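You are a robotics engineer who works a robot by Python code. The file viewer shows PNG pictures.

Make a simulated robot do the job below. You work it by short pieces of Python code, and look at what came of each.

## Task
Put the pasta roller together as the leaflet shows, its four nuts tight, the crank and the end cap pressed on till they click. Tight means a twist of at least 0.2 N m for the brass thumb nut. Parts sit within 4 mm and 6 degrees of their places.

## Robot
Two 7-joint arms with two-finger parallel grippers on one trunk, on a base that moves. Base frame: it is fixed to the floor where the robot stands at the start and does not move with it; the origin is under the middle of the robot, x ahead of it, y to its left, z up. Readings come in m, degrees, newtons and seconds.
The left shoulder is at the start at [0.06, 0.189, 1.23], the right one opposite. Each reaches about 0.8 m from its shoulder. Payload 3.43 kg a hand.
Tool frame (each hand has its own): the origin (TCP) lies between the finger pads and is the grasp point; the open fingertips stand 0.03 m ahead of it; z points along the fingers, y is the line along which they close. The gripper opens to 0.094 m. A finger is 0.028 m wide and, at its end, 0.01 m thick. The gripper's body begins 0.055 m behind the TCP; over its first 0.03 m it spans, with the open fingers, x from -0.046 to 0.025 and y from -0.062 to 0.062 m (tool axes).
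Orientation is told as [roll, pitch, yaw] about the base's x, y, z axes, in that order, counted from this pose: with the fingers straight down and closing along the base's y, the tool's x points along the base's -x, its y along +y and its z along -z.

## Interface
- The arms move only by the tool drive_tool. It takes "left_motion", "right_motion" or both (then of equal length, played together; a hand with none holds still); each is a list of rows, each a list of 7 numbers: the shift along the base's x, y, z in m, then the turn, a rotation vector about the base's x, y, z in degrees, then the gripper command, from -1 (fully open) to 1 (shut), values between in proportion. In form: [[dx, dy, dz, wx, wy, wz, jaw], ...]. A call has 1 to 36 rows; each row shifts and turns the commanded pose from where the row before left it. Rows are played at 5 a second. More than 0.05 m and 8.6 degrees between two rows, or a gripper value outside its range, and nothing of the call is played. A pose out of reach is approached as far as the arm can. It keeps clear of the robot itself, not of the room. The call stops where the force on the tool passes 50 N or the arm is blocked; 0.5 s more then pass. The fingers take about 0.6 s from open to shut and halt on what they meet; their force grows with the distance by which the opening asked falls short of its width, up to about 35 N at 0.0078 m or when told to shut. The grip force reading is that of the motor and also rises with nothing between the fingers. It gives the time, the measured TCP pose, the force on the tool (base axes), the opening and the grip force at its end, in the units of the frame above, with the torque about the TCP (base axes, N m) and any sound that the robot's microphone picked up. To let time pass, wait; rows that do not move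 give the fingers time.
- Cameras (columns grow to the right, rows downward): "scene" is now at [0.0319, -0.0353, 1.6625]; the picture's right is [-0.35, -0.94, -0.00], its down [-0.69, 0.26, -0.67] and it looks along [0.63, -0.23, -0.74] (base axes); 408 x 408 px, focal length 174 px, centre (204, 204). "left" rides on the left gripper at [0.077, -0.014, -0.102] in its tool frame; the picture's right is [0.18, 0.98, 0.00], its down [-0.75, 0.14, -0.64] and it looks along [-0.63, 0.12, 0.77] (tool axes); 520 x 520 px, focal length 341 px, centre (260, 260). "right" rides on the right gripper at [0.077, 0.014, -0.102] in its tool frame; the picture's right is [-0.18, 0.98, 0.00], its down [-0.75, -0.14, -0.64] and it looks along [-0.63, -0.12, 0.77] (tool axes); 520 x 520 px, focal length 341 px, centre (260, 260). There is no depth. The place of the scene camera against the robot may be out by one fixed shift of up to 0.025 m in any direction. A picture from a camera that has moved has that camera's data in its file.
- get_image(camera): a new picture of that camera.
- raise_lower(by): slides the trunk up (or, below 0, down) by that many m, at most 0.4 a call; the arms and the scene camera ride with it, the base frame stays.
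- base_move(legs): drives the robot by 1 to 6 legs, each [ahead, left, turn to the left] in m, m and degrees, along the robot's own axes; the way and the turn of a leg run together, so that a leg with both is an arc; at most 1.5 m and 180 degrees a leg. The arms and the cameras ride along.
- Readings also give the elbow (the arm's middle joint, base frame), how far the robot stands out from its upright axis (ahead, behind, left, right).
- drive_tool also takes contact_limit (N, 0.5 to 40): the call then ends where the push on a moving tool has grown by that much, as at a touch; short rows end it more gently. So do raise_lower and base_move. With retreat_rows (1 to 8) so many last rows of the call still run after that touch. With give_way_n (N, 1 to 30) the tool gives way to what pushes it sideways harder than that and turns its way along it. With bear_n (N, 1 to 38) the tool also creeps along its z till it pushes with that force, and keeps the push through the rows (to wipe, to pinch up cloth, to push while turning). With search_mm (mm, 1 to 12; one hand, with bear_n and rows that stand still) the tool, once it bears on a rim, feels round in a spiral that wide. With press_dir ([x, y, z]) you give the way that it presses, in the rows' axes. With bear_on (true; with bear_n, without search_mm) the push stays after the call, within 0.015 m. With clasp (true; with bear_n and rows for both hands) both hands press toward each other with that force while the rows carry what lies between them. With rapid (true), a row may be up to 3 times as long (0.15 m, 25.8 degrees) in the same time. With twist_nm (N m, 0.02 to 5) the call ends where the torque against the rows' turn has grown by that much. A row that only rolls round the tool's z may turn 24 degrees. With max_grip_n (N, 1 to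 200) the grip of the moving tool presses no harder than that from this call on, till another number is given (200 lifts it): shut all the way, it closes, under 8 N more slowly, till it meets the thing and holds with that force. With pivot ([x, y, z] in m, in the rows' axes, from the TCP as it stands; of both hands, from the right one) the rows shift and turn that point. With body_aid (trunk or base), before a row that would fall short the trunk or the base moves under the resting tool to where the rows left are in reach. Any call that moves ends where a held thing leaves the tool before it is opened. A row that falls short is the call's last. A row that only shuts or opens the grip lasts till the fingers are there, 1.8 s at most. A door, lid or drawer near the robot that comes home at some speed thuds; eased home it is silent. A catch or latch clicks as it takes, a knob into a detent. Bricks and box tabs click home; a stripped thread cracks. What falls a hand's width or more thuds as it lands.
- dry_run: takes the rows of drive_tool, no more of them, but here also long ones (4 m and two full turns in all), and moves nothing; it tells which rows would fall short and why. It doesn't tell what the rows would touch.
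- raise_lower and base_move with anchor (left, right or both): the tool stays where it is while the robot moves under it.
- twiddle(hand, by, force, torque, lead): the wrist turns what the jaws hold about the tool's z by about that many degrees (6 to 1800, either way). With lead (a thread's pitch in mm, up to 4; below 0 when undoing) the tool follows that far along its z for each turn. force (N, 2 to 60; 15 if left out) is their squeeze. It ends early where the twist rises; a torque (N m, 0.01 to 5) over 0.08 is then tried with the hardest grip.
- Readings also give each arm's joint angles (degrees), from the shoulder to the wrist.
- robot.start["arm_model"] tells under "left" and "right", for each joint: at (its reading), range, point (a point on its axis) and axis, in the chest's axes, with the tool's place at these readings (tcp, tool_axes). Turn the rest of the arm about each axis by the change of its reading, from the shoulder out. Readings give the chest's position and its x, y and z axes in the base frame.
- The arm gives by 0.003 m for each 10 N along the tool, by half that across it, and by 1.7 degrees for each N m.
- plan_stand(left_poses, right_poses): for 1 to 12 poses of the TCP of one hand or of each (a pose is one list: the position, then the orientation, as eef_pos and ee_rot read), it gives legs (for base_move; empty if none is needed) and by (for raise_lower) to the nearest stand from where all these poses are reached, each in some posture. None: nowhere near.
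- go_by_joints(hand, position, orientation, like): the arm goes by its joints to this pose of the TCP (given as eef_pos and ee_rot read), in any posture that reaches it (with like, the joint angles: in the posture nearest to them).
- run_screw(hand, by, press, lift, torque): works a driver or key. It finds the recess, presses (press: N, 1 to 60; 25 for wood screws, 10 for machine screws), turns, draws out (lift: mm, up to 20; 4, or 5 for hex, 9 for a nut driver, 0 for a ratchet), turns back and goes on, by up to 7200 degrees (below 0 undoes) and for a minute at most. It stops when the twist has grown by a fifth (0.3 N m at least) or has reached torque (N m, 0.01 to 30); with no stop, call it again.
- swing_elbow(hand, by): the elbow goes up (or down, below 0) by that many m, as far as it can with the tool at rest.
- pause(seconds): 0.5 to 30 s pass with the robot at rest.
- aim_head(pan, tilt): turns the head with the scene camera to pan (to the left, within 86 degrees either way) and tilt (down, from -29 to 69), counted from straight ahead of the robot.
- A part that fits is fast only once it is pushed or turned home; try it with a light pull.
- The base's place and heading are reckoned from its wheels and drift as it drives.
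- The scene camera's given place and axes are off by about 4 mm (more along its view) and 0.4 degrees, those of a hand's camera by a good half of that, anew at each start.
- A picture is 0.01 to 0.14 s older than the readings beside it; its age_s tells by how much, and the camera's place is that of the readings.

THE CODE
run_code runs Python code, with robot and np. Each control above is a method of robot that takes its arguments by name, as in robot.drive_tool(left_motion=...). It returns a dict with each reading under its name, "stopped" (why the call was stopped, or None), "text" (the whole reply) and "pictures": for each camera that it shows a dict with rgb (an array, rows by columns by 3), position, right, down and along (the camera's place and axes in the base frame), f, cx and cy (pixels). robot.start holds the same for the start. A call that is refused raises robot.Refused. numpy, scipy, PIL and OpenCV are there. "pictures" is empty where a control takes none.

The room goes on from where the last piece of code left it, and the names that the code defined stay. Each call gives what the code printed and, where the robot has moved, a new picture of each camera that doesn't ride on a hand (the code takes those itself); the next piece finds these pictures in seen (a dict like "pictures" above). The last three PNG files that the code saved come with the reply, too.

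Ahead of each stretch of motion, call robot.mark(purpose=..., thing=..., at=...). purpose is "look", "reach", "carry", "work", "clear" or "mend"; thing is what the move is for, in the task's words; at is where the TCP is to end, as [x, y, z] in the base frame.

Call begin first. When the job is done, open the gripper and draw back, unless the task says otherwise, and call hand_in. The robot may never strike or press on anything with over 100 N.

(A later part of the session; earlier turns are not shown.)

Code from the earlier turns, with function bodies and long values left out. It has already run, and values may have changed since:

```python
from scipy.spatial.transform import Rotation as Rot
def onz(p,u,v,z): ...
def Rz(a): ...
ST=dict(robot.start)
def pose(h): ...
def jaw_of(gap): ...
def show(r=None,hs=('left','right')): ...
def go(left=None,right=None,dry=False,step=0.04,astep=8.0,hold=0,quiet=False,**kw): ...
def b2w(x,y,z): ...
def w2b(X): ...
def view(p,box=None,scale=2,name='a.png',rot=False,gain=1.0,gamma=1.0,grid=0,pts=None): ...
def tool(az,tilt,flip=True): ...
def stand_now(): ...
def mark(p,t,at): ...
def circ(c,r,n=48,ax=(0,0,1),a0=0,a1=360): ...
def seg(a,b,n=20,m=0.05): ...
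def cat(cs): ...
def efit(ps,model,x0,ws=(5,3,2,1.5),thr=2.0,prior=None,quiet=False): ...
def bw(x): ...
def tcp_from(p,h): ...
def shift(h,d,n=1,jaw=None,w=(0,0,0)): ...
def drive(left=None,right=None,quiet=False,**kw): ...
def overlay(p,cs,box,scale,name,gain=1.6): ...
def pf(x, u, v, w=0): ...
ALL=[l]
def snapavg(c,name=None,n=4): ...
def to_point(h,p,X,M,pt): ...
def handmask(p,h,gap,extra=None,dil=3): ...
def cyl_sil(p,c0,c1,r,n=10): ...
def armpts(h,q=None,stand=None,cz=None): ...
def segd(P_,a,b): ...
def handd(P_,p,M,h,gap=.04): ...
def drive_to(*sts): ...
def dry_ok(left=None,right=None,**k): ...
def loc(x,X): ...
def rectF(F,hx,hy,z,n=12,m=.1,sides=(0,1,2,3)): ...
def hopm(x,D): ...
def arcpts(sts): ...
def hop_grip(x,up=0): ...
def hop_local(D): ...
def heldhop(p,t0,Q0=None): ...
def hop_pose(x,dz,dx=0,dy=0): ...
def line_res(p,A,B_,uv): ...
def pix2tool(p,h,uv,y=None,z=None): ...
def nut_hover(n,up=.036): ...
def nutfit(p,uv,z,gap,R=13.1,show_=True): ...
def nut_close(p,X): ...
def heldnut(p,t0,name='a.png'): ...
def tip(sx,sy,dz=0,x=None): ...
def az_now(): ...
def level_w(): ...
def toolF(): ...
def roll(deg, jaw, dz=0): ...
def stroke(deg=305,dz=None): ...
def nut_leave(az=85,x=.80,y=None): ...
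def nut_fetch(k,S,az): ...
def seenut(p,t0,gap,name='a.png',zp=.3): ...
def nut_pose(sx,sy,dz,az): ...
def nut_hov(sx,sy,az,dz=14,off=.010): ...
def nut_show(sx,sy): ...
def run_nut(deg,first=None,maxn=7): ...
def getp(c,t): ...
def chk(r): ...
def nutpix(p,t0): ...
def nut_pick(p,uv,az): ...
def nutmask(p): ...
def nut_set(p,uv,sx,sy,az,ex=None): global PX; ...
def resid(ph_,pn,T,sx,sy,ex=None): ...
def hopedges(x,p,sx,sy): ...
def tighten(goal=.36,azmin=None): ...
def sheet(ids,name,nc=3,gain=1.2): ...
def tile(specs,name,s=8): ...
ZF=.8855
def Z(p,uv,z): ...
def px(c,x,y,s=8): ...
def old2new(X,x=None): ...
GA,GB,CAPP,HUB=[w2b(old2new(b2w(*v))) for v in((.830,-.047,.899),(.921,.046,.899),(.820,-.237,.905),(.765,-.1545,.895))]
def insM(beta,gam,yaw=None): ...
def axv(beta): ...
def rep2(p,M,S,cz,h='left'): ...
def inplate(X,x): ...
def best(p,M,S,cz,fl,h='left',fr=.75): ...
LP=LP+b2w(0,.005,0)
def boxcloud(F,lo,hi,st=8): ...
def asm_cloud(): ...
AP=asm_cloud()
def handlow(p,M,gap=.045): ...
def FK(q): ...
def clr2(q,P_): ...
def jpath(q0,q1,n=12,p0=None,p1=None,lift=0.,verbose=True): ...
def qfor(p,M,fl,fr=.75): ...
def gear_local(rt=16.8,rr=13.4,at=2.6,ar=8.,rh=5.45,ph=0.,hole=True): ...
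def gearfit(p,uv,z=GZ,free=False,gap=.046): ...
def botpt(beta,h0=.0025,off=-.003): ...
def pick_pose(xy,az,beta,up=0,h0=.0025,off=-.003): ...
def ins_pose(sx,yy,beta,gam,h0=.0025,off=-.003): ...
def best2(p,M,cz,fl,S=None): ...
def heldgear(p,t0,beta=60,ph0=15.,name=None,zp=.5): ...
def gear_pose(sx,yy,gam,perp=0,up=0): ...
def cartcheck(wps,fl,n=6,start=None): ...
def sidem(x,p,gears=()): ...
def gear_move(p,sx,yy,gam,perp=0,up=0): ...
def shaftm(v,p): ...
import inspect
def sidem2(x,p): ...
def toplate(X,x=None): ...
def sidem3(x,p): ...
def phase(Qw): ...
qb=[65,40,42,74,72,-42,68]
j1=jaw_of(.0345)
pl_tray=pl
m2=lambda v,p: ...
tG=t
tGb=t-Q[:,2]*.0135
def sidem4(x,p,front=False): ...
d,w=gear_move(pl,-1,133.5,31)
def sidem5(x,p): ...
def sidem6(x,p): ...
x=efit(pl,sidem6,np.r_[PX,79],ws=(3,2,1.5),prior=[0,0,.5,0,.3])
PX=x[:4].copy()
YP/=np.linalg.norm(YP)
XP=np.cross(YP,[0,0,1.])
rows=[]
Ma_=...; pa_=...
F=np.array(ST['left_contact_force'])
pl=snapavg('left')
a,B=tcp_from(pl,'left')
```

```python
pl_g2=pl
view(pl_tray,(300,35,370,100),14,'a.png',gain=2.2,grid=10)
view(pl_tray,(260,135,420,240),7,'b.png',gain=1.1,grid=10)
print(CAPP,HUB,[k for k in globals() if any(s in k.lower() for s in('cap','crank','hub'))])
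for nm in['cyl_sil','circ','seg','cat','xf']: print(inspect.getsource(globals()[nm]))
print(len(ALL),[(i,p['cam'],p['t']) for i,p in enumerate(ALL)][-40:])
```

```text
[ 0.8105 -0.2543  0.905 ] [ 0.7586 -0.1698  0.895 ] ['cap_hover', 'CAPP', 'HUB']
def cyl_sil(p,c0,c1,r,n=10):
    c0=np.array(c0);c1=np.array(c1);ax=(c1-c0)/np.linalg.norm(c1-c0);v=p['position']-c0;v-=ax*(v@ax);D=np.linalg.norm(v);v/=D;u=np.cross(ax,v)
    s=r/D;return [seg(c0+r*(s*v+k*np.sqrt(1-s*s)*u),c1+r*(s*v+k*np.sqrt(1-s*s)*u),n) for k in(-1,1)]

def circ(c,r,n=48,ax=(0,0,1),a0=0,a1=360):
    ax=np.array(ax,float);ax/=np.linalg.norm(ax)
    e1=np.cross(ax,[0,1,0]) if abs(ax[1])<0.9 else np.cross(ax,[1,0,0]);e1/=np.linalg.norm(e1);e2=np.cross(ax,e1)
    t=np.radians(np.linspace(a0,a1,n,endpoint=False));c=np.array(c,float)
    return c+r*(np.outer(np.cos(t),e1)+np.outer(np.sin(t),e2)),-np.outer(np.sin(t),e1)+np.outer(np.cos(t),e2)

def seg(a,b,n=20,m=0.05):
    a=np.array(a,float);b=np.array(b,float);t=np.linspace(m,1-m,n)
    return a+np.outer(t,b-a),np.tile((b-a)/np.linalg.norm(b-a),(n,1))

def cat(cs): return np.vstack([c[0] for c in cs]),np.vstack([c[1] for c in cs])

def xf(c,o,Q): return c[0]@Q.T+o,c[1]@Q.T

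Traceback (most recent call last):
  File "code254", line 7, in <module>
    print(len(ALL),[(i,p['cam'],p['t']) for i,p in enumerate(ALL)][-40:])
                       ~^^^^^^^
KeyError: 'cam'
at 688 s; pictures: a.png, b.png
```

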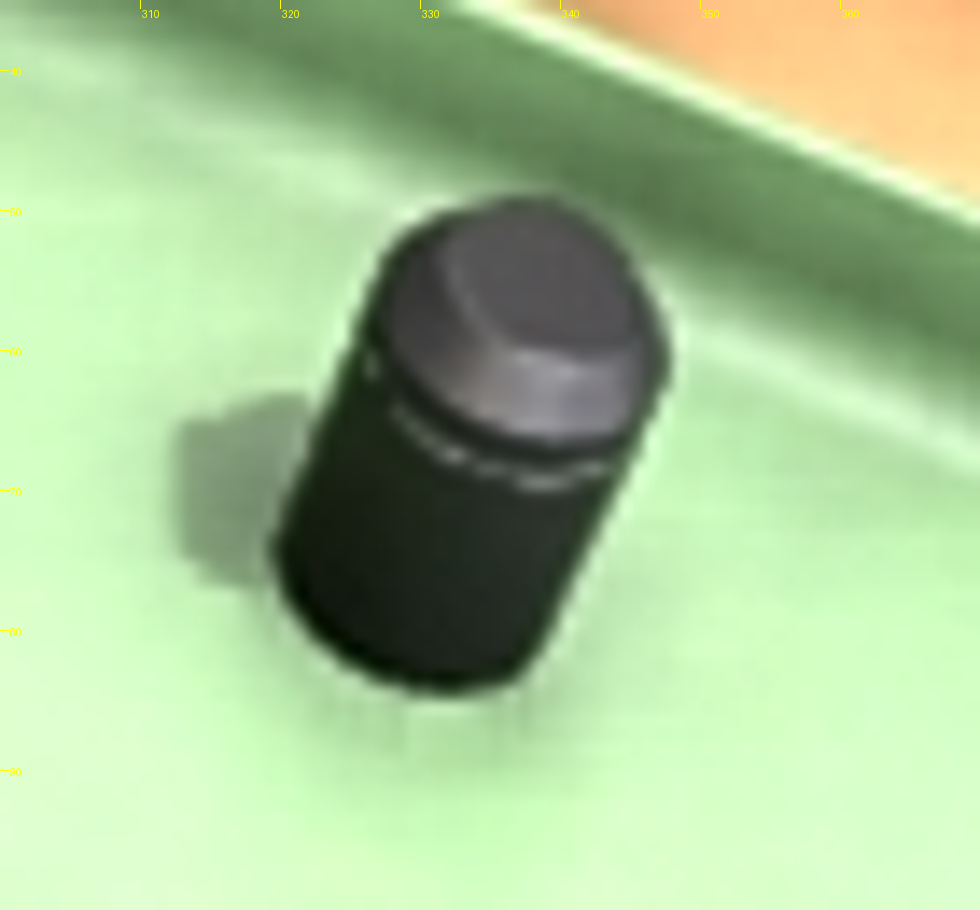

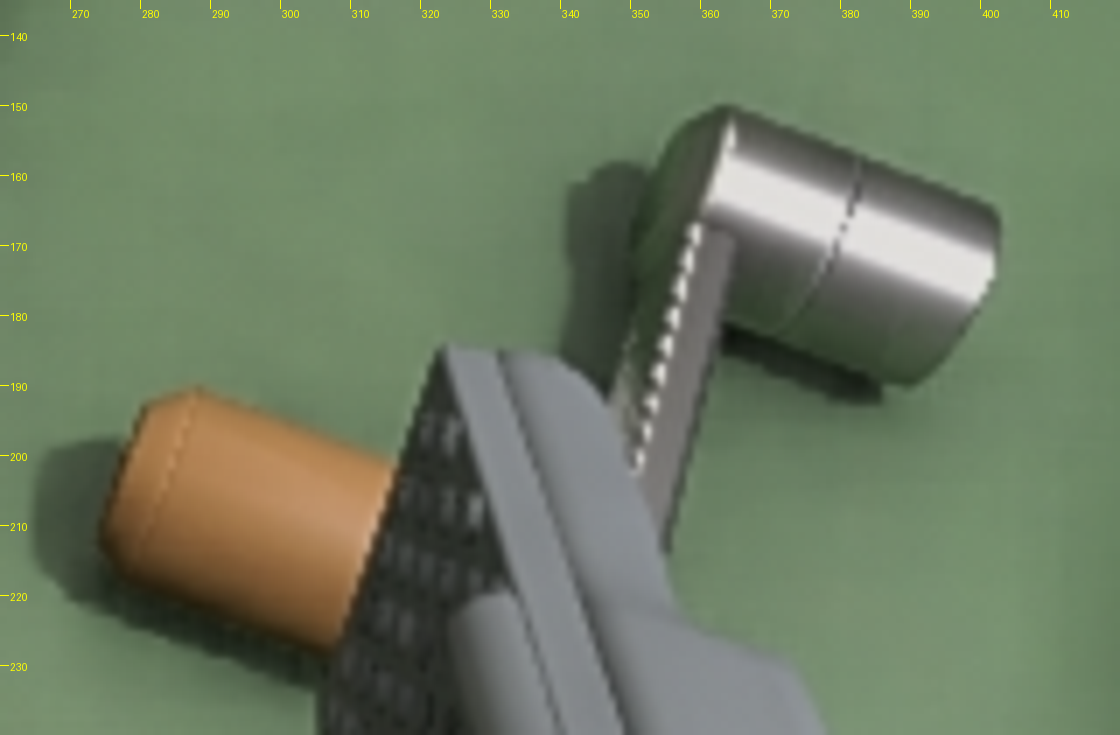

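```python
def facing(p,c,ax):
    v=p['position']-c;ax=np.array(ax,float);e1=np.cross(ax,[0,1,0]) if abs(ax[1])<0.9 else np.cross(ax,[1,0,0]);e1/=np.linalg.norm(e1);e2=np.cross(ax,e1);return np.degrees(np.arctan2(v@e2,v@e1))
def capm(c,ax,p,r=8.75,h1=18.,h2=21.,r2=5.3,full=True):
    ax=np.array(ax,float);f=facing(p,c,ax);r,h1,h2,r2=r/1000,h1/1000,h2/1000,r2/1000
    cs=[circ(c,r,24,ax,f-80,f+80)]+cyl_sil(p,c,c+ax*h1,r,10)+[circ(c+ax*h1,r,24,ax,f-110,f+110),circ(c+ax*h2,r2,24,ax)]
    return cat(cs)
p_=pl_tray;handmask(p_,'left',.046,dil=1)
c=w2b(onz(p_,331,75,ZF))*1000;print(c)
m=lambda x,p:capm(bw([x[0],x[1],ZF*1000-.8]),[0,0,1],p,*x[2:])
x=efit(p_,m,[c[0],c[1],8.75,18,21,5.3],ws=(2.5,1.5,1.2));overlay(p_,m(x,p_),(300,35,370,100),14,'a.png',2.2);CAPX=x
def crankm(x,p,dims=None):
    # x: hub face centre (bore end) x',y', yaw of the bore->handle axis; rh, Lh, throw, rk, Lk end
    o=np.array([x[0],x[1],ZF*1000-.8+x[3]]);R=Rz(x[2]);F=lambda u,v,w=0:bw(o+R@np.array([u,v,w]));ax=F(1,0)-F(0,0);ax/=np.linalg.norm(ax)
    f0=facing(p,F(0,0),ax);f1=facing(p,F(x[7],x[5]),ax);dz=x[6]-x[3]
    return cat(cyl_sil(p,F(1,0),F(x[4]-7,0),x[3]/1000,12)+[circ(F(0,0),x[3]/1000,20,ax,f0-75,f0+75),circ(F(x[4],0),x[3]/1000,14,ax,f0-40,f0+40)]+cyl_sil(p,F(x[4]+2,x[5],dz),F(x[7],x[5],dz),x[6]/1000,20)+[circ(F(x[7],x[5],dz),x[6]/1000,20,ax,f1-70,f1+70)])
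c=w2b(onz(p_,393,176,ZF+.009))*1000;print(c)
x=efit(p_,crankm,[c[0],c[1],0,9.5,31,56,9.5,72],ws=(4,2.5,1.5,1.2));overlay(p_,crankm(x,p_),(260,135,420,240),7,'b.png',1.1);CRX=x
```

```text
[ 805.2105 -262.4354  885.5   ]
   fit [ 805.83 -261.3     8.76   17.75   20.55    6.07] n 87 / 92 inl 84 med 0.07
[ 740.4428 -175.6955  894.5   ]
   fit [ 738.57 -174.75   -1.61   10.04   30.07   58.06   11.39   73.47] n 94 / 118 inl 83 med 0.09
at 688 s; pictures: a.png, b.png
```

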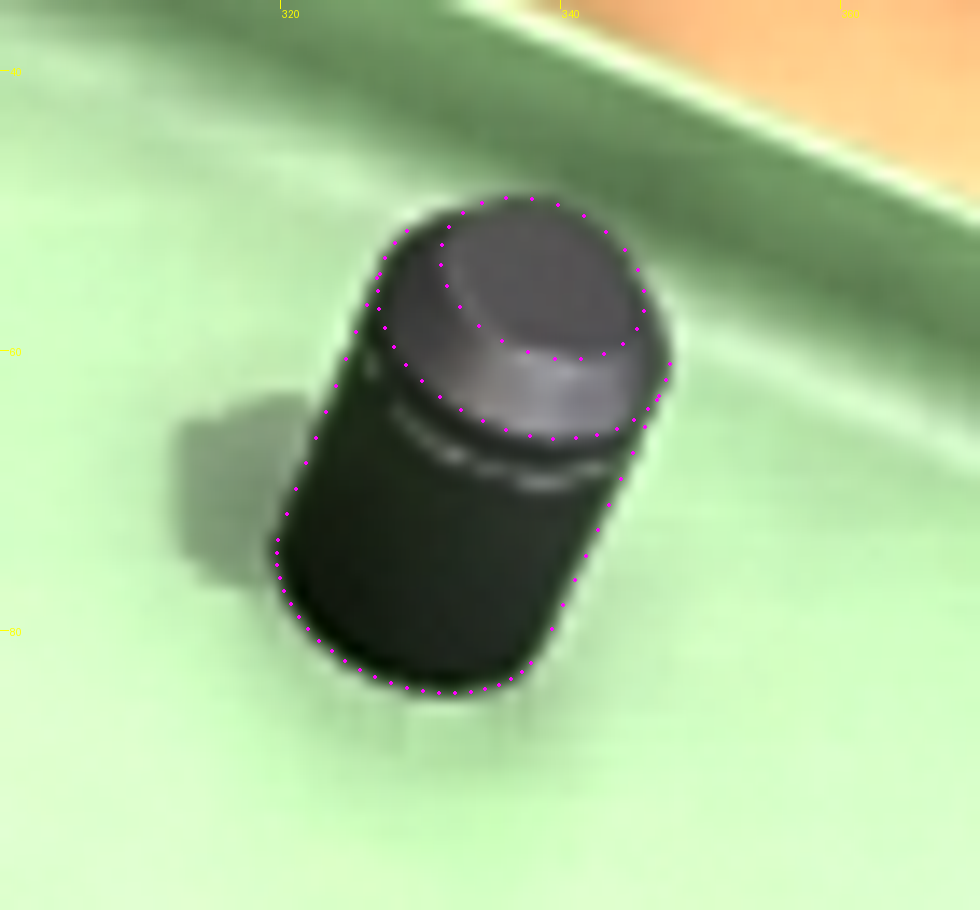

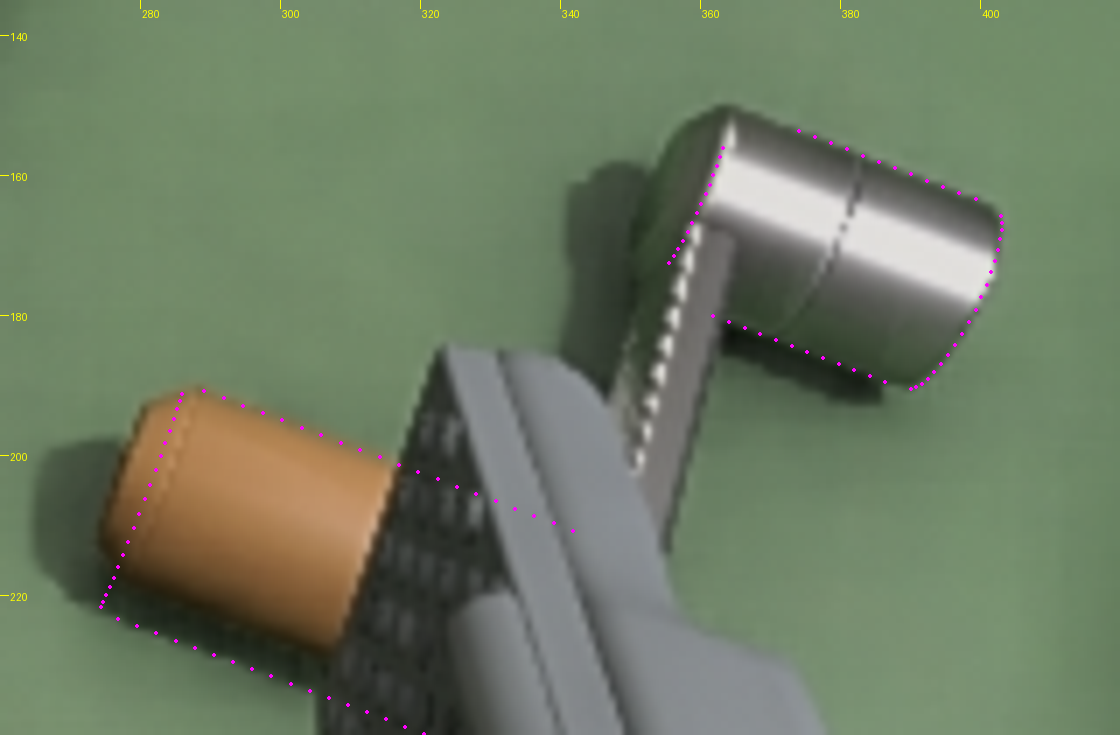

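```python
CAPP=np.array([CAPX[0],CAPX[1]])/1000
def stand(y,h=-80): return (0.177+(y-.3)*.0367,y,h)
cz=ST['chest position'][2];print(cz)
def cap_pick(az,beta,up=0): return pick_pose(CAPP,az,beta,up,h0=.003,off=0.)
for y in(.2,.15,.1,.05):
  for beta in(30,45):
    for az in(-65,-80):
        p,M=cap_pick(az,beta);print(y,beta,az,best2(p,M,cz,False,stand(y)),best2(p,M,cz,True,stand(y)),'hl %.3f low %.3f'%(min(handd(LP,p,M,'left').values()),handlow(p,M,.03)))
for beta in(30,45):
  for gam in(60,75,90):
    for yy in(134,110):
        p,M=ins_pose(1,yy,beta,gam,.003,0);print(beta,gam,yy,best2(p,M,cz,True),'hl %.3f'%min(handd(LP,p,M,'left').values()),{k:round(float(v),3) for k,v in handd(AP,p,M,'left',.018).items()})
```

```text
1.3083
0.2 30 -65 ([(0.036, 18), (0.051, 33), (0.061, 27)], [39, 81, 20, 35, 37, 20, 124]) ([(0.036, 14), (0.051, 21), (0.061, 27)], [39, 81, 20, 35, -143, -20, -56]) hl 0.095 low 0.887
0.2 30 -80 ([(0.031, 16), (0.048, 24), (0.058, 8)], [42, 88, 11, 32, 40, 31, 107]) ([(0.031, 16), (0.048, 24), (0.058, 8)], [42, 88, 11, 32, -140, -31, -73]) hl 0.104 low 0.887
0.2 45 -65 ([(0.025, 24), (0.04, 34), (0.047, 3)], [42, 78, 24, 48, 119, 21, 39]) ([(0.025, 24), (0.04, 31), (0.047, 3)], [42, 78, 24, 48, -61, -21, -141]) hl 0.079 low 0.887
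0.2 45 -80 ([(0.023, 18), (0.043, 25), (0.055, 2)], [45, 83, 21, 38, 85, 30, 60]) ([(0.023, 18), (0.043, 36), (0.055, 2)], [45, 83, 21, 38, -95, -30, -120]) hl 0.092 low 0.887
0.15 30 -65 ([(0.053, 24), (0.068, 39), (0.075, 3)], [44, 73, 24, 48, 60, 16, 95]) ([(0.053, 24), (0.068, 44), (0.075, 3)], [44, 73, 24, 48, -120, -16, -85]) hl 0.095 low 0.887
0.15 30 -80 ([(0.049, 17), (0.068, 27), (0.083, 28)], [46, 76, 26, 37, 50, 28, 92]) ([(0.049, 17), (0.068, 34), (0.083, 28)], [46, 76, 26, 37, -130, -28, -88]) hl 0.104 low 0.887
0.15 45 -65 ([(0.033, 27), (0.049, 28), (0.058, 4)], [47, 71, 30, 54, 123, 27, 30]) ([(0.033, 27), (0.049, 22), (0.058, 4)], [47, 71, 30, 54, -57, -27, -150]) hl 0.079 low 0.887
0.15 45 -80 ([(0.037, 21), (0.058, 22), (0.073, 21)], [51, 76, 28, 44, 91, 33, 49]) ([(0.037, 21), (0.058, 41), (0.073, 27)], [51, 76, 28, 44, -89, -33, -131]) hl 0.092 low 0.887
0.1 30 -65 ([(0.057, 23), (0.072, 38), (0.082, 32)], [49, 65, 36, 48, 72, 17, 79]) ([(0.057, 23), (0.072, 46), (0.082, 32)], [49, 65, 36, 48, -108, -17, -101]) hl 0.095 low 0.887
0.1 30 -80 ([(0.065, 24), (0.086, 28), (0.098, 3)], [51, 71, 28, 47, 60, 27, 76]) ([(0.065, 24), (0.086, 44), (0.098, 3)], [51, 71, 28, 47, -120, -27, -104]) hl 0.104 low 0.887
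0.1 45 -65 ([(0.036, 28), (0.052, 25), (0.065, 21)], [53, 65, 40, 53, 121, 30, 27]) ([(0.036, 28), (0.052, 19), (0.065, 8)], [53, 65, 40, 53, -59, -30, -153]) hl 0.079 low 0.887
0.1 45 -80 ([(0.046, 19), (0.068, 19), (0.085, 18)], [56, 71, 35, 47, 91, 36, 42]) ([(0.046, 24), (0.068, 34), (0.085, 23)], [56, 71, 35, 47, -89, -36, -138]) hl 0.092 low 0.887
0.05 30 -65 ([(0.064, 30), (0.08, 36), (0.09, 13)], [54, 63, 34, 58, 87, 19, 58]) ([(0.064, 30), (0.08, 50), (0.09, 13)], [54, 63, 34, 58, -93, -19, -122]) hl 0.095 low 0.887
0.05 30 -80 ([(0.072, 23), (0.096, 28), (0.106, 4)], [57, 67, 30, 54, 67, 27, 63]) ([(0.072, 25), (0.096, 51), (0.106, 4)], [57, 67, 30, 54, -113, -27, -117]) hl 0.104 low 0.887
0.05 45 -65 ([(0.04, 24), (0.058, 21), (0.07, 17)], [59, 62, 42, 58, 118, 34, 23]) ([(0.04, 29), (0.058, 15), (0.07, 5)], [59, 62, 42, 58, -62, -34, -157]) hl 0.079 low 0.887
0.05 45 -80 ([(0.053, 16), (0.077, 16), (0.094, 16)], [62, 68, 35, 52, 91, 39, 35]) ([(0.053, 27), (0.077, 27), (0.094, 18)], [62, 68, 35, 52, -89, -39, -145]) hl 0.092 low 0.887
30 60 134 ([(0.03, 29), (0.048, 47), (0.059, 2)], [53, 65, 36, 60, 107, -68, 15]) hl 0.119 {'fing': 0.012, 'body': 0.087, 'cam': 0.153}
30 60 110 ([(0.034, 28), (0.05, 48), (0.062, 27)], [56, 63, 41, 60, 103, -67, 15]) hl 0.132 {'fing': 0.0, 'body': 0.066, 'cam': 0.129}
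30 75 134 ([(0.048, 28), (0.067, 46), (0.077, 8)], [54, 66, 34, 56, 115, -69, -7]) hl 0.123 {'fing': 0.012, 'body': 0.09, 'cam': 0.153}
30 75 110 ([(0.053, 28), (0.071, 48), (0.081, 7)], [57, 65, 35, 59, 112, -67, -5]) hl 0.136 {'fing': 0.0, 'body': 0.07, 'cam': 0.129}
30 90 134 ([(0.058, 26), (0.08, 41), (0.093, 5)], [56, 71, 29, 52, 123, -73, -27]) hl 0.133 {'fing': 0.013, 'body': 0.094, 'cam': 0.153}
30 90 110 ([(0.064, 26), (0.087, 44), (0.097, 5)], [59, 69, 30, 55, 120, -71, -26]) hl 0.146 {'fing': 0.0, 'body': 0.073, 'cam': 0.129}
45 60 134 ([(0.035, 25), (0.043, 54), (0.048, 9)], [56, 52, 41, 75, 95, -52, 24]) hl 0.119 {'fing': 0.012, 'body': 0.08, 'cam': 0.153}
45 60 110 ([(0.045, 23), (0.051, 52), (0.055, 31)], [60, 50, 43, 75, 91, -52, 25]) hl 0.135 {'fing': 0.0, 'body': 0.057, 'cam': 0.129}
45 75 134 ([(0.065, 24), (0.076, 52), (0.082, 7)], [58, 52, 40, 68, 112, -52, -5]) hl 0.124 {'fing': 0.012, 'body': 0.082, 'cam': 0.153}
45 75 110 ([(0.073, 22), (0.082, 49), (0.087, 30)], [61, 49, 46, 65, 110, -51, -5]) hl 0.138 {'fing': 0.0, 'body': 0.059, 'cam': 0.129}
45 90 134 ([(0.092, 30), (0.104, 35), (0.113, 31)], [60, 55, 41, 55, 129, -59, -32]) hl 0.135 {'fing': 0.013, 'body': 0.086, 'cam': 0.152}
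45 90 110 ([(0.1, 31), (0.113, 39), (0.12, 3)], [63, 56, 36, 62, 125, -56, -31]) hl 0.146 {'fing': 0.0, 'body': 0.065, 'cam': 0.129}
at 688 s; pictures: none, as the robot has not moved
```

```python
SC=stand(.10);S0=stand_now()
def rel_pose(p,M,Sa,Sb):
    """pose that the hand has at stand Sb if it has (p,M) at stand Sa"""
    R=Rz(Sb[2]-Sa[2]);return b2w(Sb[0],Sb[1],0)+R@(p-b2w(Sa[0],Sa[1],0)),R@M
def clrS(q,S,P_=None):
    pts=armpts('left',q,S,ST['chest position'][2]);P_=LP if P_ is None else P_
    return min(segd(P_,pts[i],pts[i+1])-r_ for i,r_ in((1,.065),(2,.06),(3,.048),(4,.036),(5,.042)))
phc,Mhc=cap_pick(-80,45,.065);ph,Mh=rel_pose(phc,Mhc,SC,S0);qh=qfor(ph,Mh,False);print(w2b(ph),qh.round())
for y in(.339,.28,.22,.16,.1): 
    p,M=rel_pose(ph,Mh,S0,stand(y));print(y,round(clrS(qh,stand(y)),3),round(min(handd(LP,p,M,'left').values()),3),round(handlow(p,M),3))
a,B=tcp_from(pl_g2,'left');rows=[];pa_,Ma_=a,B;pts_=[]
x0,y0,z0=toplate(a+B@tGb)
for yy,g in((104,15),(116,20),(127,27),(134,32)):
    M=insM(60,g);p=pf(PX,x0,-yy,z0)-M@tGb
    rows.append(list(p-pa_)+list(np.degrees(Rot.from_matrix(M@Ma_.T).as_rotvec()))+[j1]);pa_,Ma_=p,M
    print(yy,g,best2(p,M,cz,True))
rows_ret=rows
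pw,Mw=gear_pose(0,136,50,up=38);qw=np.array([61.5,25.4,62.5,84.6,64.4,-44.5,49.9])
qm=[63,42,42,70,80,-25,55]
o1=jpath(qw,qb,3,p0=pw);o2=jpath(qb,qh,8,p1=ph,lift=.04)
```

```text
[ 0.8121 -0.0107  0.9833] [56. 56. 40. 54. 89. 36. 45.]
0.339 0.099 0.123 0.952
0.28 0.099 0.123 0.952
0.22 0.099 0.123 0.952
0.16 0.099 0.123 0.952
0.1 0.099 0.123 0.952
104 15 ([(0.047, 26), (0.037, 23), (0.033, 18)], [61, 68, 41, 93, 46, -92, 98])
116 20 ([(0.036, 25), (0.028, 29), (0.022, 24)], [59, 63, 43, 94, 48, -86, 95])
127 27 ([(0.025, 28), (0.019, 36), (0.015, 7)], [57, 62, 36, 101, 49, -79, 91])
134 32 ([(0.018, 26), (0.016, 43), (0.011, 25)], [56, 56, 42, 98, 51, -72, 86])
  0.33 [0.815 0.306 1.033] arm-leaf 0.048 hand-leaf 0.117 hand-asm 0.026 arm-asm 0.128 low 0.987
  0.67 [0.858 0.304 1.047] arm-leaf 0.078 hand-leaf 0.142 hand-asm 0.053 arm-asm 0.137 low 1.002
  1.00 [0.898 0.305 1.062] arm-leaf 0.111 hand-leaf 0.166 hand-asm 0.079 arm-asm 0.143 low 1.017
  0.12 [0.896 0.27  1.048] arm-leaf 0.111 hand-leaf 0.153 hand-asm 0.106 arm-asm 0.148 low 1.002
  0.25 [0.892 0.231 1.036] arm-leaf 0.111 hand-leaf 0.141 hand-asm 0.125 arm-asm 0.158 low 0.991
  0.38 [0.884 0.19  1.025] arm-leaf 0.111 hand-leaf 0.132 hand-asm 0.142 arm-asm 0.169 low 0.981
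  0.50 [0.874 0.147 1.015] arm-leaf 0.109 hand-leaf 0.126 hand-asm 0.165 arm-asm 0.181 low 0.973
  0.62 [0.861 0.105 1.005] arm-leaf 0.107 hand-leaf 0.124 hand-asm 0.192 arm-asm 0.195 low 0.965
  0.75 [0.846 0.064 0.995] arm-leaf 0.104 hand-leaf 0.127 hand-asm 0.209 arm-asm 0.211 low 0.958
  0.88 [0.83  0.025 0.988] arm-leaf 0.101 hand-leaf 0.127 hand-asm 0.221 arm-asm 0.222 low 0.953
  1.00 [ 0.812 -0.011  0.983] arm-leaf 0.098 hand-leaf 0.122 hand-asm 0.237 arm-asm 0.226 low 0.952
at 688 s; pictures: none, as the robot has not moved
```

```python
mark('clear','gear on the front shaft',pw)
rows=shift('left',[0,0,0],3,jaw=j1)+rows_ret+shift('left',pw-pa_,3,jaw=j1,w=np.degrees(Rot.from_matrix(Mw@Ma_.T).as_rotvec()))
r=chk(drive(left=rows))
print(clr2(ST['left_joint angles'],LP))
pl=snapavg('left');view(pl,(150,60,450,340),3.6,'a.png',gain=1.5,grid=20);pl_g3=pl
```

```text
t 691.3 stopped: None
  left [0.8295 0.0496 1.0214] [-44.1 -22.5  89.7] F [0.3, -0.7, 0.2] T [0.0, 0.03, -0.01] gap 0.0347 gf 0.1 q [60.5, 25.2, 63.0, 84.5, 65.4, -45.1, 50.3]
  > left joints allow a turn about the tool's z of: [230.0, -140.0]
  > stops so far: 3, the hardest at 61 N
0.022686907234061394
at 691 s; pictures: scene, a.png
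```

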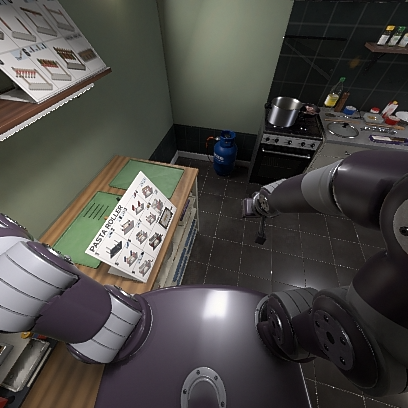

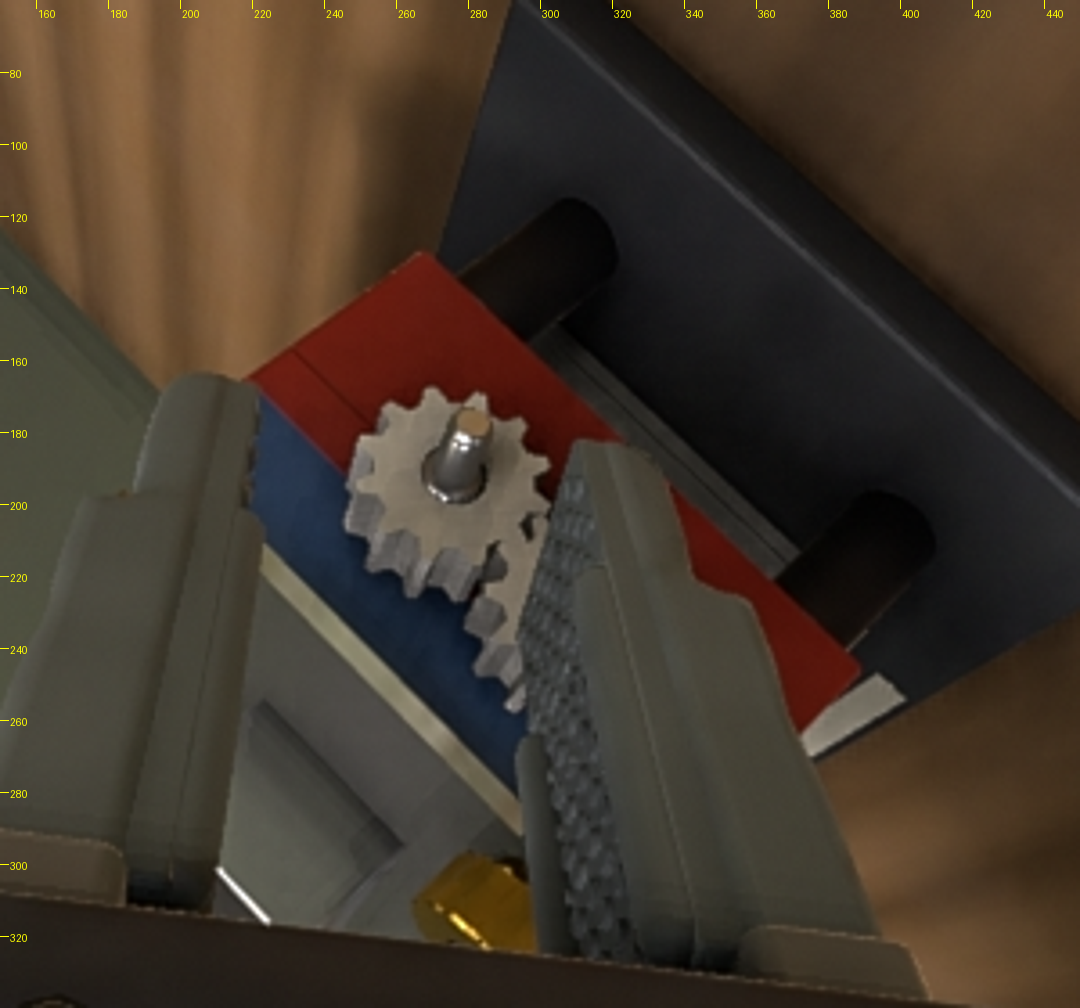

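```python
p0,M0=pose('left');q0=np.array(ST['left_joint angles'])
qm=np.array([63,40,42,72,76,-30,56.])
o1=jpath(q0,qm,3,p0=p0);o2=jpath(qm,qh,7,p1=ph,lift=.03)
wps=[(p,M,j1) for p,M in o1+o2[:-1]]+[(ph,Mh,j1)]
assert dry_ok(left=wps,step=.045,astep=8.4)
mark('reach','end cap',phc)
r=chk(go(left=wps,step=.045,astep=8.4))
print(clr2(ST['left_joint angles'],LP))
```

```text
0.33 [0.812 0.293 1.024] arm-leaf 0.043 hand-leaf 0.110 hand-asm 0.035 arm-asm 0.135 low 0.978
  0.67 [0.854 0.275 1.03 ] arm-leaf 0.076 hand-leaf 0.131 hand-asm 0.068 arm-asm 0.149 low 0.984
  1.00 [0.896 0.256 1.039] arm-leaf 0.112 hand-leaf 0.152 hand-asm 0.113 arm-asm 0.161 low 0.995
  0.14 [0.891 0.218 1.028] arm-leaf 0.112 hand-leaf 0.142 hand-asm 0.132 arm-asm 0.169 low 0.983
  0.29 [0.884 0.178 1.019] arm-leaf 0.112 hand-leaf 0.134 hand-asm 0.152 arm-asm 0.179 low 0.975
  0.43 [0.873 0.138 1.011] arm-leaf 0.111 hand-leaf 0.129 hand-asm 0.176 arm-asm 0.189 low 0.969
  0.57 [0.861 0.098 1.003] arm-leaf 0.109 hand-leaf 0.127 hand-asm 0.199 arm-asm 0.201 low 0.963
  0.71 [0.846 0.059 0.995] arm-leaf 0.105 hand-leaf 0.129 hand-asm 0.214 arm-asm 0.215 low 0.958
  0.86 [0.83  0.022 0.988] arm-leaf 0.102 hand-leaf 0.126 hand-asm 0.224 arm-asm 0.223 low 0.953
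  1.00 [ 0.812 -0.011  0.983] arm-leaf 0.098 hand-leaf 0.122 hand-asm 0.237 arm-asm 0.225 low 0.952
20 rows; every row is in reach
t 695.7 stopped: None
  left [ 0.7673 -0.2695  0.9846] [ 0.6 44.7 82.1] F [0.1, -0.4, 0.8] T [-0.01, -0.01, 0.04] gap 0.0347 gf 0.1 q [56.5, 61.0, 26.1, 66.2, 92.6, 36.0, 40.1]
  > left joints allow a turn about the tool's z of: [240.0, -140.0]
  > stops so far: 3, the hardest at 61 N
0.10635800687750238
at 696 s; pictures: scene
```

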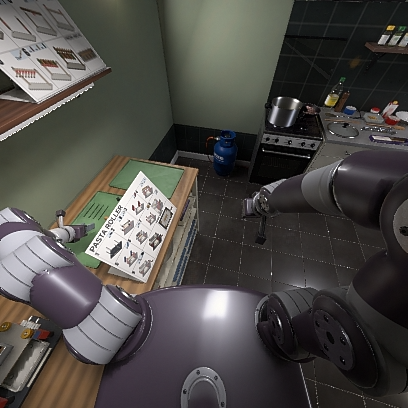

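```python
SA=stand_now();print(SA,SC)
pl_tray2=snapavg('left')
r=drive_to(SC);show(r,['left'])
pl=snapavg('left');view(pl,None,2,'a.png',gain=1.2,grid=20,pts=[b2w(CAPP[0],CAPP[1],ZF)])
view(pl_tray2,None,2,'b.png',gain=1.2,grid=20,pts=[b2w(CAPP[0],CAPP[1],ZF)])
```

```text
(np.float64(0.1773032778303178), np.float64(0.33929255469377034), -80.0) (0.16965999999999998, 0.1, -80)
base None [  0.167    0.1042 -79.6   ]
t 697.9 stopped: None
  left [ 0.6896 -0.4851  0.9853] [ 0.4 44.6 82.2] F [0.5, -0.1, 0.2] T [0.0, 0.03, 0.01] gap 0.0347 gf 0.0 q [56.6, 61.2, 26.1, 66.1, 92.4, 36.0, 40.2]
  > stops so far: 3, the hardest at 61 N
at 698 s; pictures: scene, a.png, b.png
```

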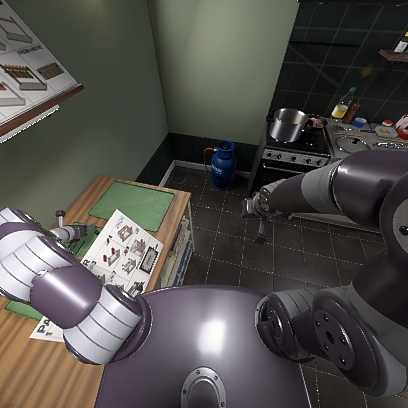

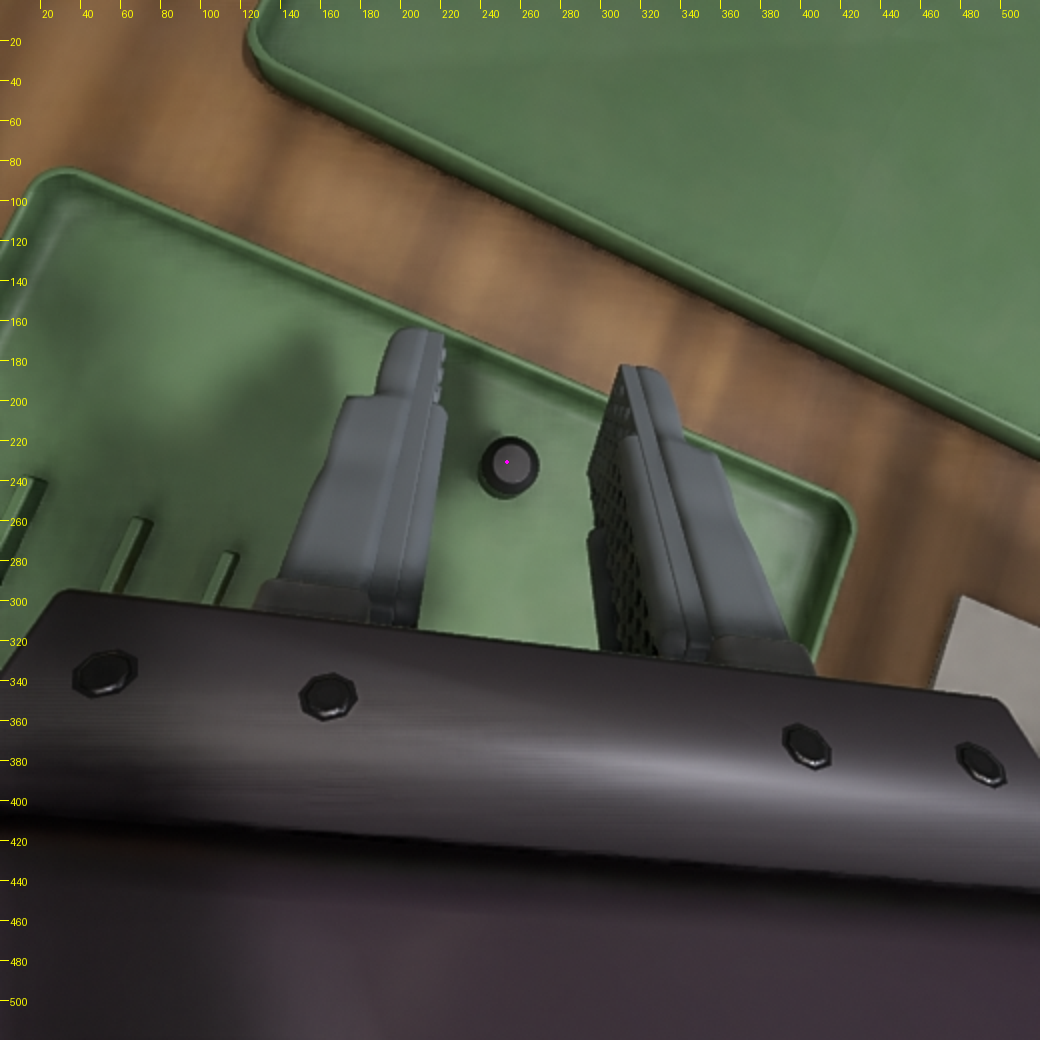

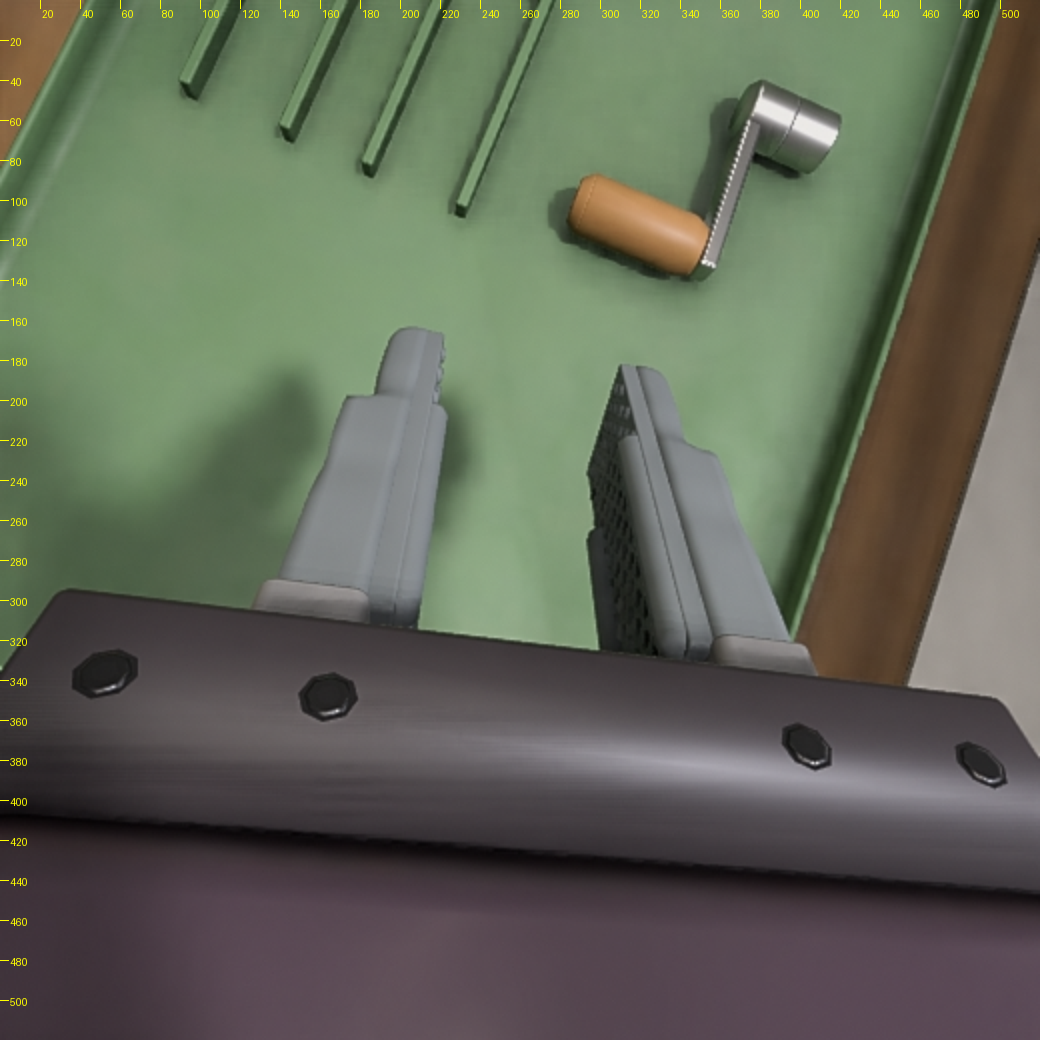

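```python
handmask(pl,'left',.0347,dil=1)
def captop(c,ax,r=8.76,h1=17.75,h2=20.55,r2=6.07): ax=np.array(ax,float);return cat([circ(c+ax*h1/1000,r/1000,36,ax),circ(c+ax*h2/1000,r2/1000,30,ax)])
c=w2b(onz(pl,255.5,231.5,ZF+.0205))*1000
m=lambda x,p:captop(bw([x[0],x[1],x[2]]),[0,0,1])
x=efit(pl,m,[c[0],c[1],ZF*1000-.8],ws=(2.5,1.5,1.2),prior=[0,0,.3]);overlay(pl,m(x,pl),(230,210,280,260),18,'a.png',1.8)
X=b2w(x[0]/1000,x[1]/1000,ZF-.0005);Mc=tool(-79.5,45,True)
d,w=to_point('left',pl,X,Mc,botpt(45,.003,0));print(d,w)
```

```text
fit [ 805.87 -256.82  887.88] n 66 / 66 inl 59 med 0.25
[-0.0062 -0.0055 -0.0655] [-0.602  -0.3278  0.1164]
at 698 s; pictures: a.png
```

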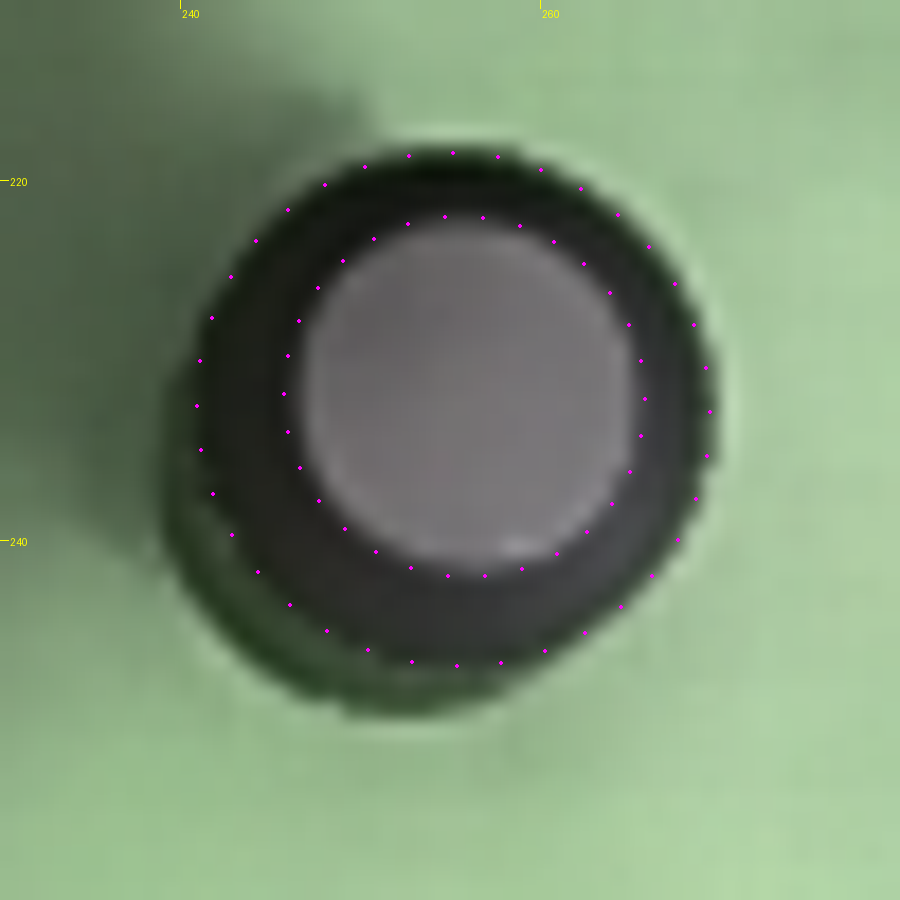

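```python
p0=pose('left')[0];mark('reach','end cap',p0+d)
chk(drive(left=shift('left',d+np.array([0,0,.018]),3,w=w),quiet=True))
r=drive(left=shift('left',[0,0,-.018],4),contact_limit=5)
print(clr2(ST['left_joint angles'],LP))
pl=snapavg('left');handmask(pl,'left',.0347,dil=1)
m=lambda x,p:captop(bw([x[0],x[1],x[2]]),[0,0,1],x[3],17.75,20.55,x[4])
x=efit(pl,m,[x[0],x[1],ZF*1000-.5,8.85,5.6],ws=(3,2,1.5,1.2),prior=[0,0,3,0,0]);overlay(pl,m(x,pl),(180,150,340,290),7,'a.png',1.8)
a,B=tcp_from(pl,'left');print(B.T@(bw(x[:3])-a),botpt(45,.003,0))
```

```text
t 700.1 stopped: None
  left [ 0.6839 -0.4886  0.9196] [ 0.2 45.  81.9] F [0.3, 0.5, -0.6] T [0.0, 0.02, 0.0] gap 0.0347 gf 0.0 q [55.6, 73.1, 25.7, 56.0, 96.2, 36.0, 36.7]
  > left joints allow a turn about the tool's z of: [240.0, -140.0]
  > stops so far: 3, the hardest at 61 N
0.07662307683447683
   fit [ 806.15 -257.71  885.      9.01    5.93] n 66 / 66 inl 63 med 0.11
[-0.0148  0.002   0.033 ] [-0.0151  0.0006  0.0312]
at 700 s; pictures: scene, a.png
```

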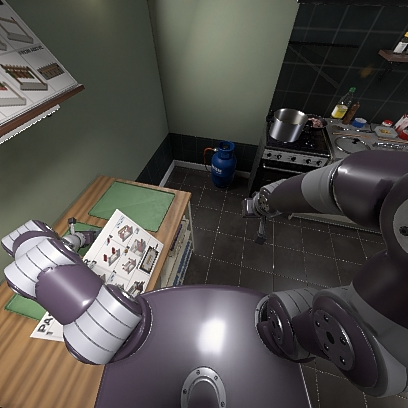

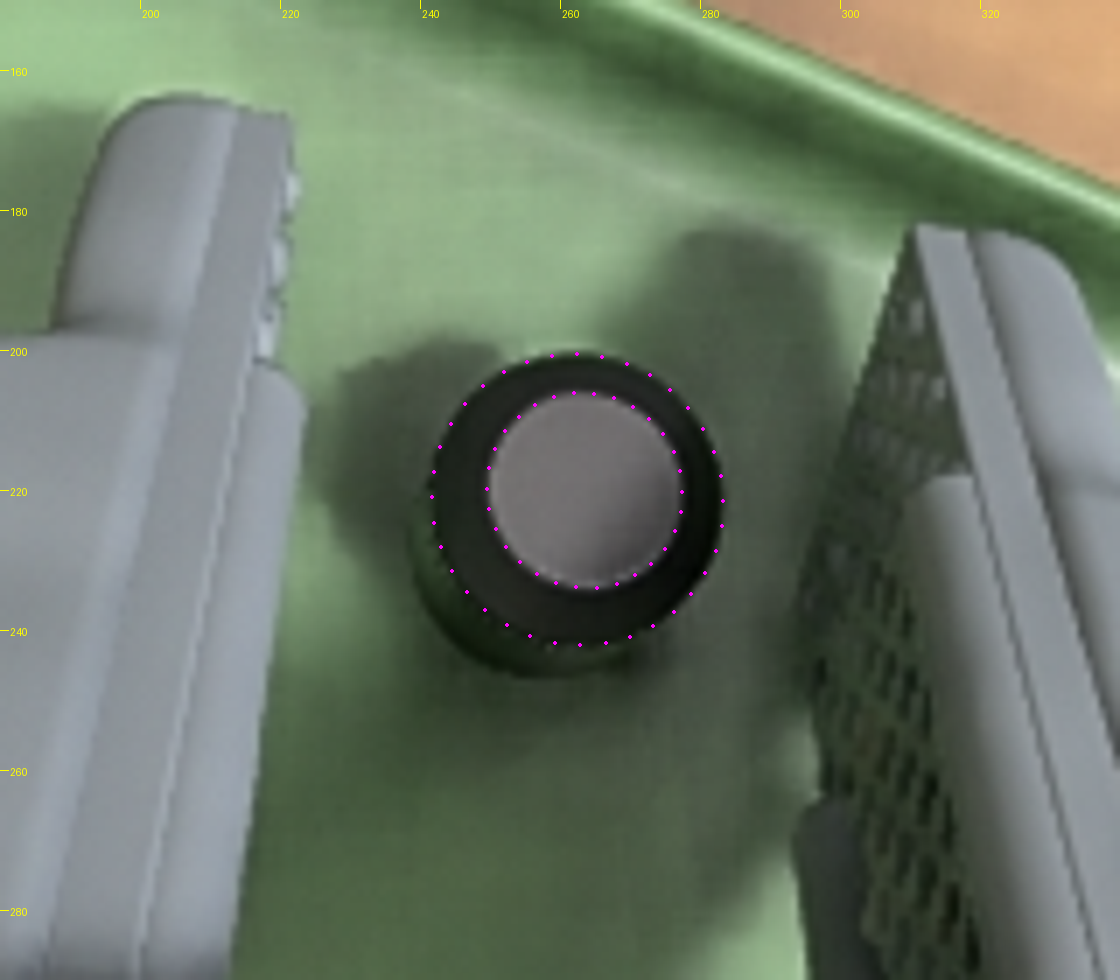

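```python
dd=B@(B.T@(bw(x[:3])-a)-botpt(45,.0035,0));print(dd)
r=drive(left=shift('left',dd,1,jaw=jaw_of(.027))+shift('left',[0,0,0],1,jaw=jaw_of(.021))+shift('left',[0,0,0],2,jaw=1.),max_grip_n=35)
pl=snapavg('left');handmask(pl,'left',.021,dil=0)
def heldcap(p,t0,ax0=None,name=None,zp=.5):
    a,B=tcp_from(p,'left');ax0=-axv(45) if ax0 is None else ax0;fw=np.array([.7071,0,.7071]);Q0=np.stack([fw,np.cross(ax0,fw),ax0],1)
    def pq(v): Q=Q0@Rot.from_rotvec(np.radians([v[3],v[4],0])).as_matrix();return np.array(t0)+Q0@v[:3]/1000,Q[:,2]
    def m(v,p):
        t,ax=pq(v);c=a+B@t;A=B@ax;f=facing(p,c,A);return cat([captop(c,A,9.0,17.75,20.55,5.93),circ(c,.009,16,A,f-55,f+55)])
    v=efit(p,m,[0,0,0,0,0.],ws=(3,2,1.5,1.2),prior=[0,0,zp,.1,.1])
    if name: overlay(p,m(v,p),(210,170,310,270),10,name,2.)
    return pq(v)+(v,)
tC,aC,v=heldcap(pl,botpt(45,.0035,0),name='a.png');print(tC,aC)
```

```text
[-0.0016 -0.0013 -0.0005]
t 701.4 stopped: None
  left [ 0.6819 -0.49    0.9181] [ 0.2 45.1 82. ] F [0.1, -0.1, 0.5] T [0.0, 0.01, -0.03] gap 0.0168 gf 34.9 q [55.3, 73.0, 25.9, 56.0, 96.5, 35.8, 36.6]
  > left joints allow a turn about the tool's z of: [240.0, -140.0]
  > stops so far: 3, the hardest at 61 N
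   fit [ 0.64  0.52  0.91  1.47 -0.21] n 48 / 82 inl 47 med 0.11
[-0.0144  0.0001  0.0314] [ 0.7043  0.0257 -0.7095]
at 701 s; pictures: scene, a.png
```

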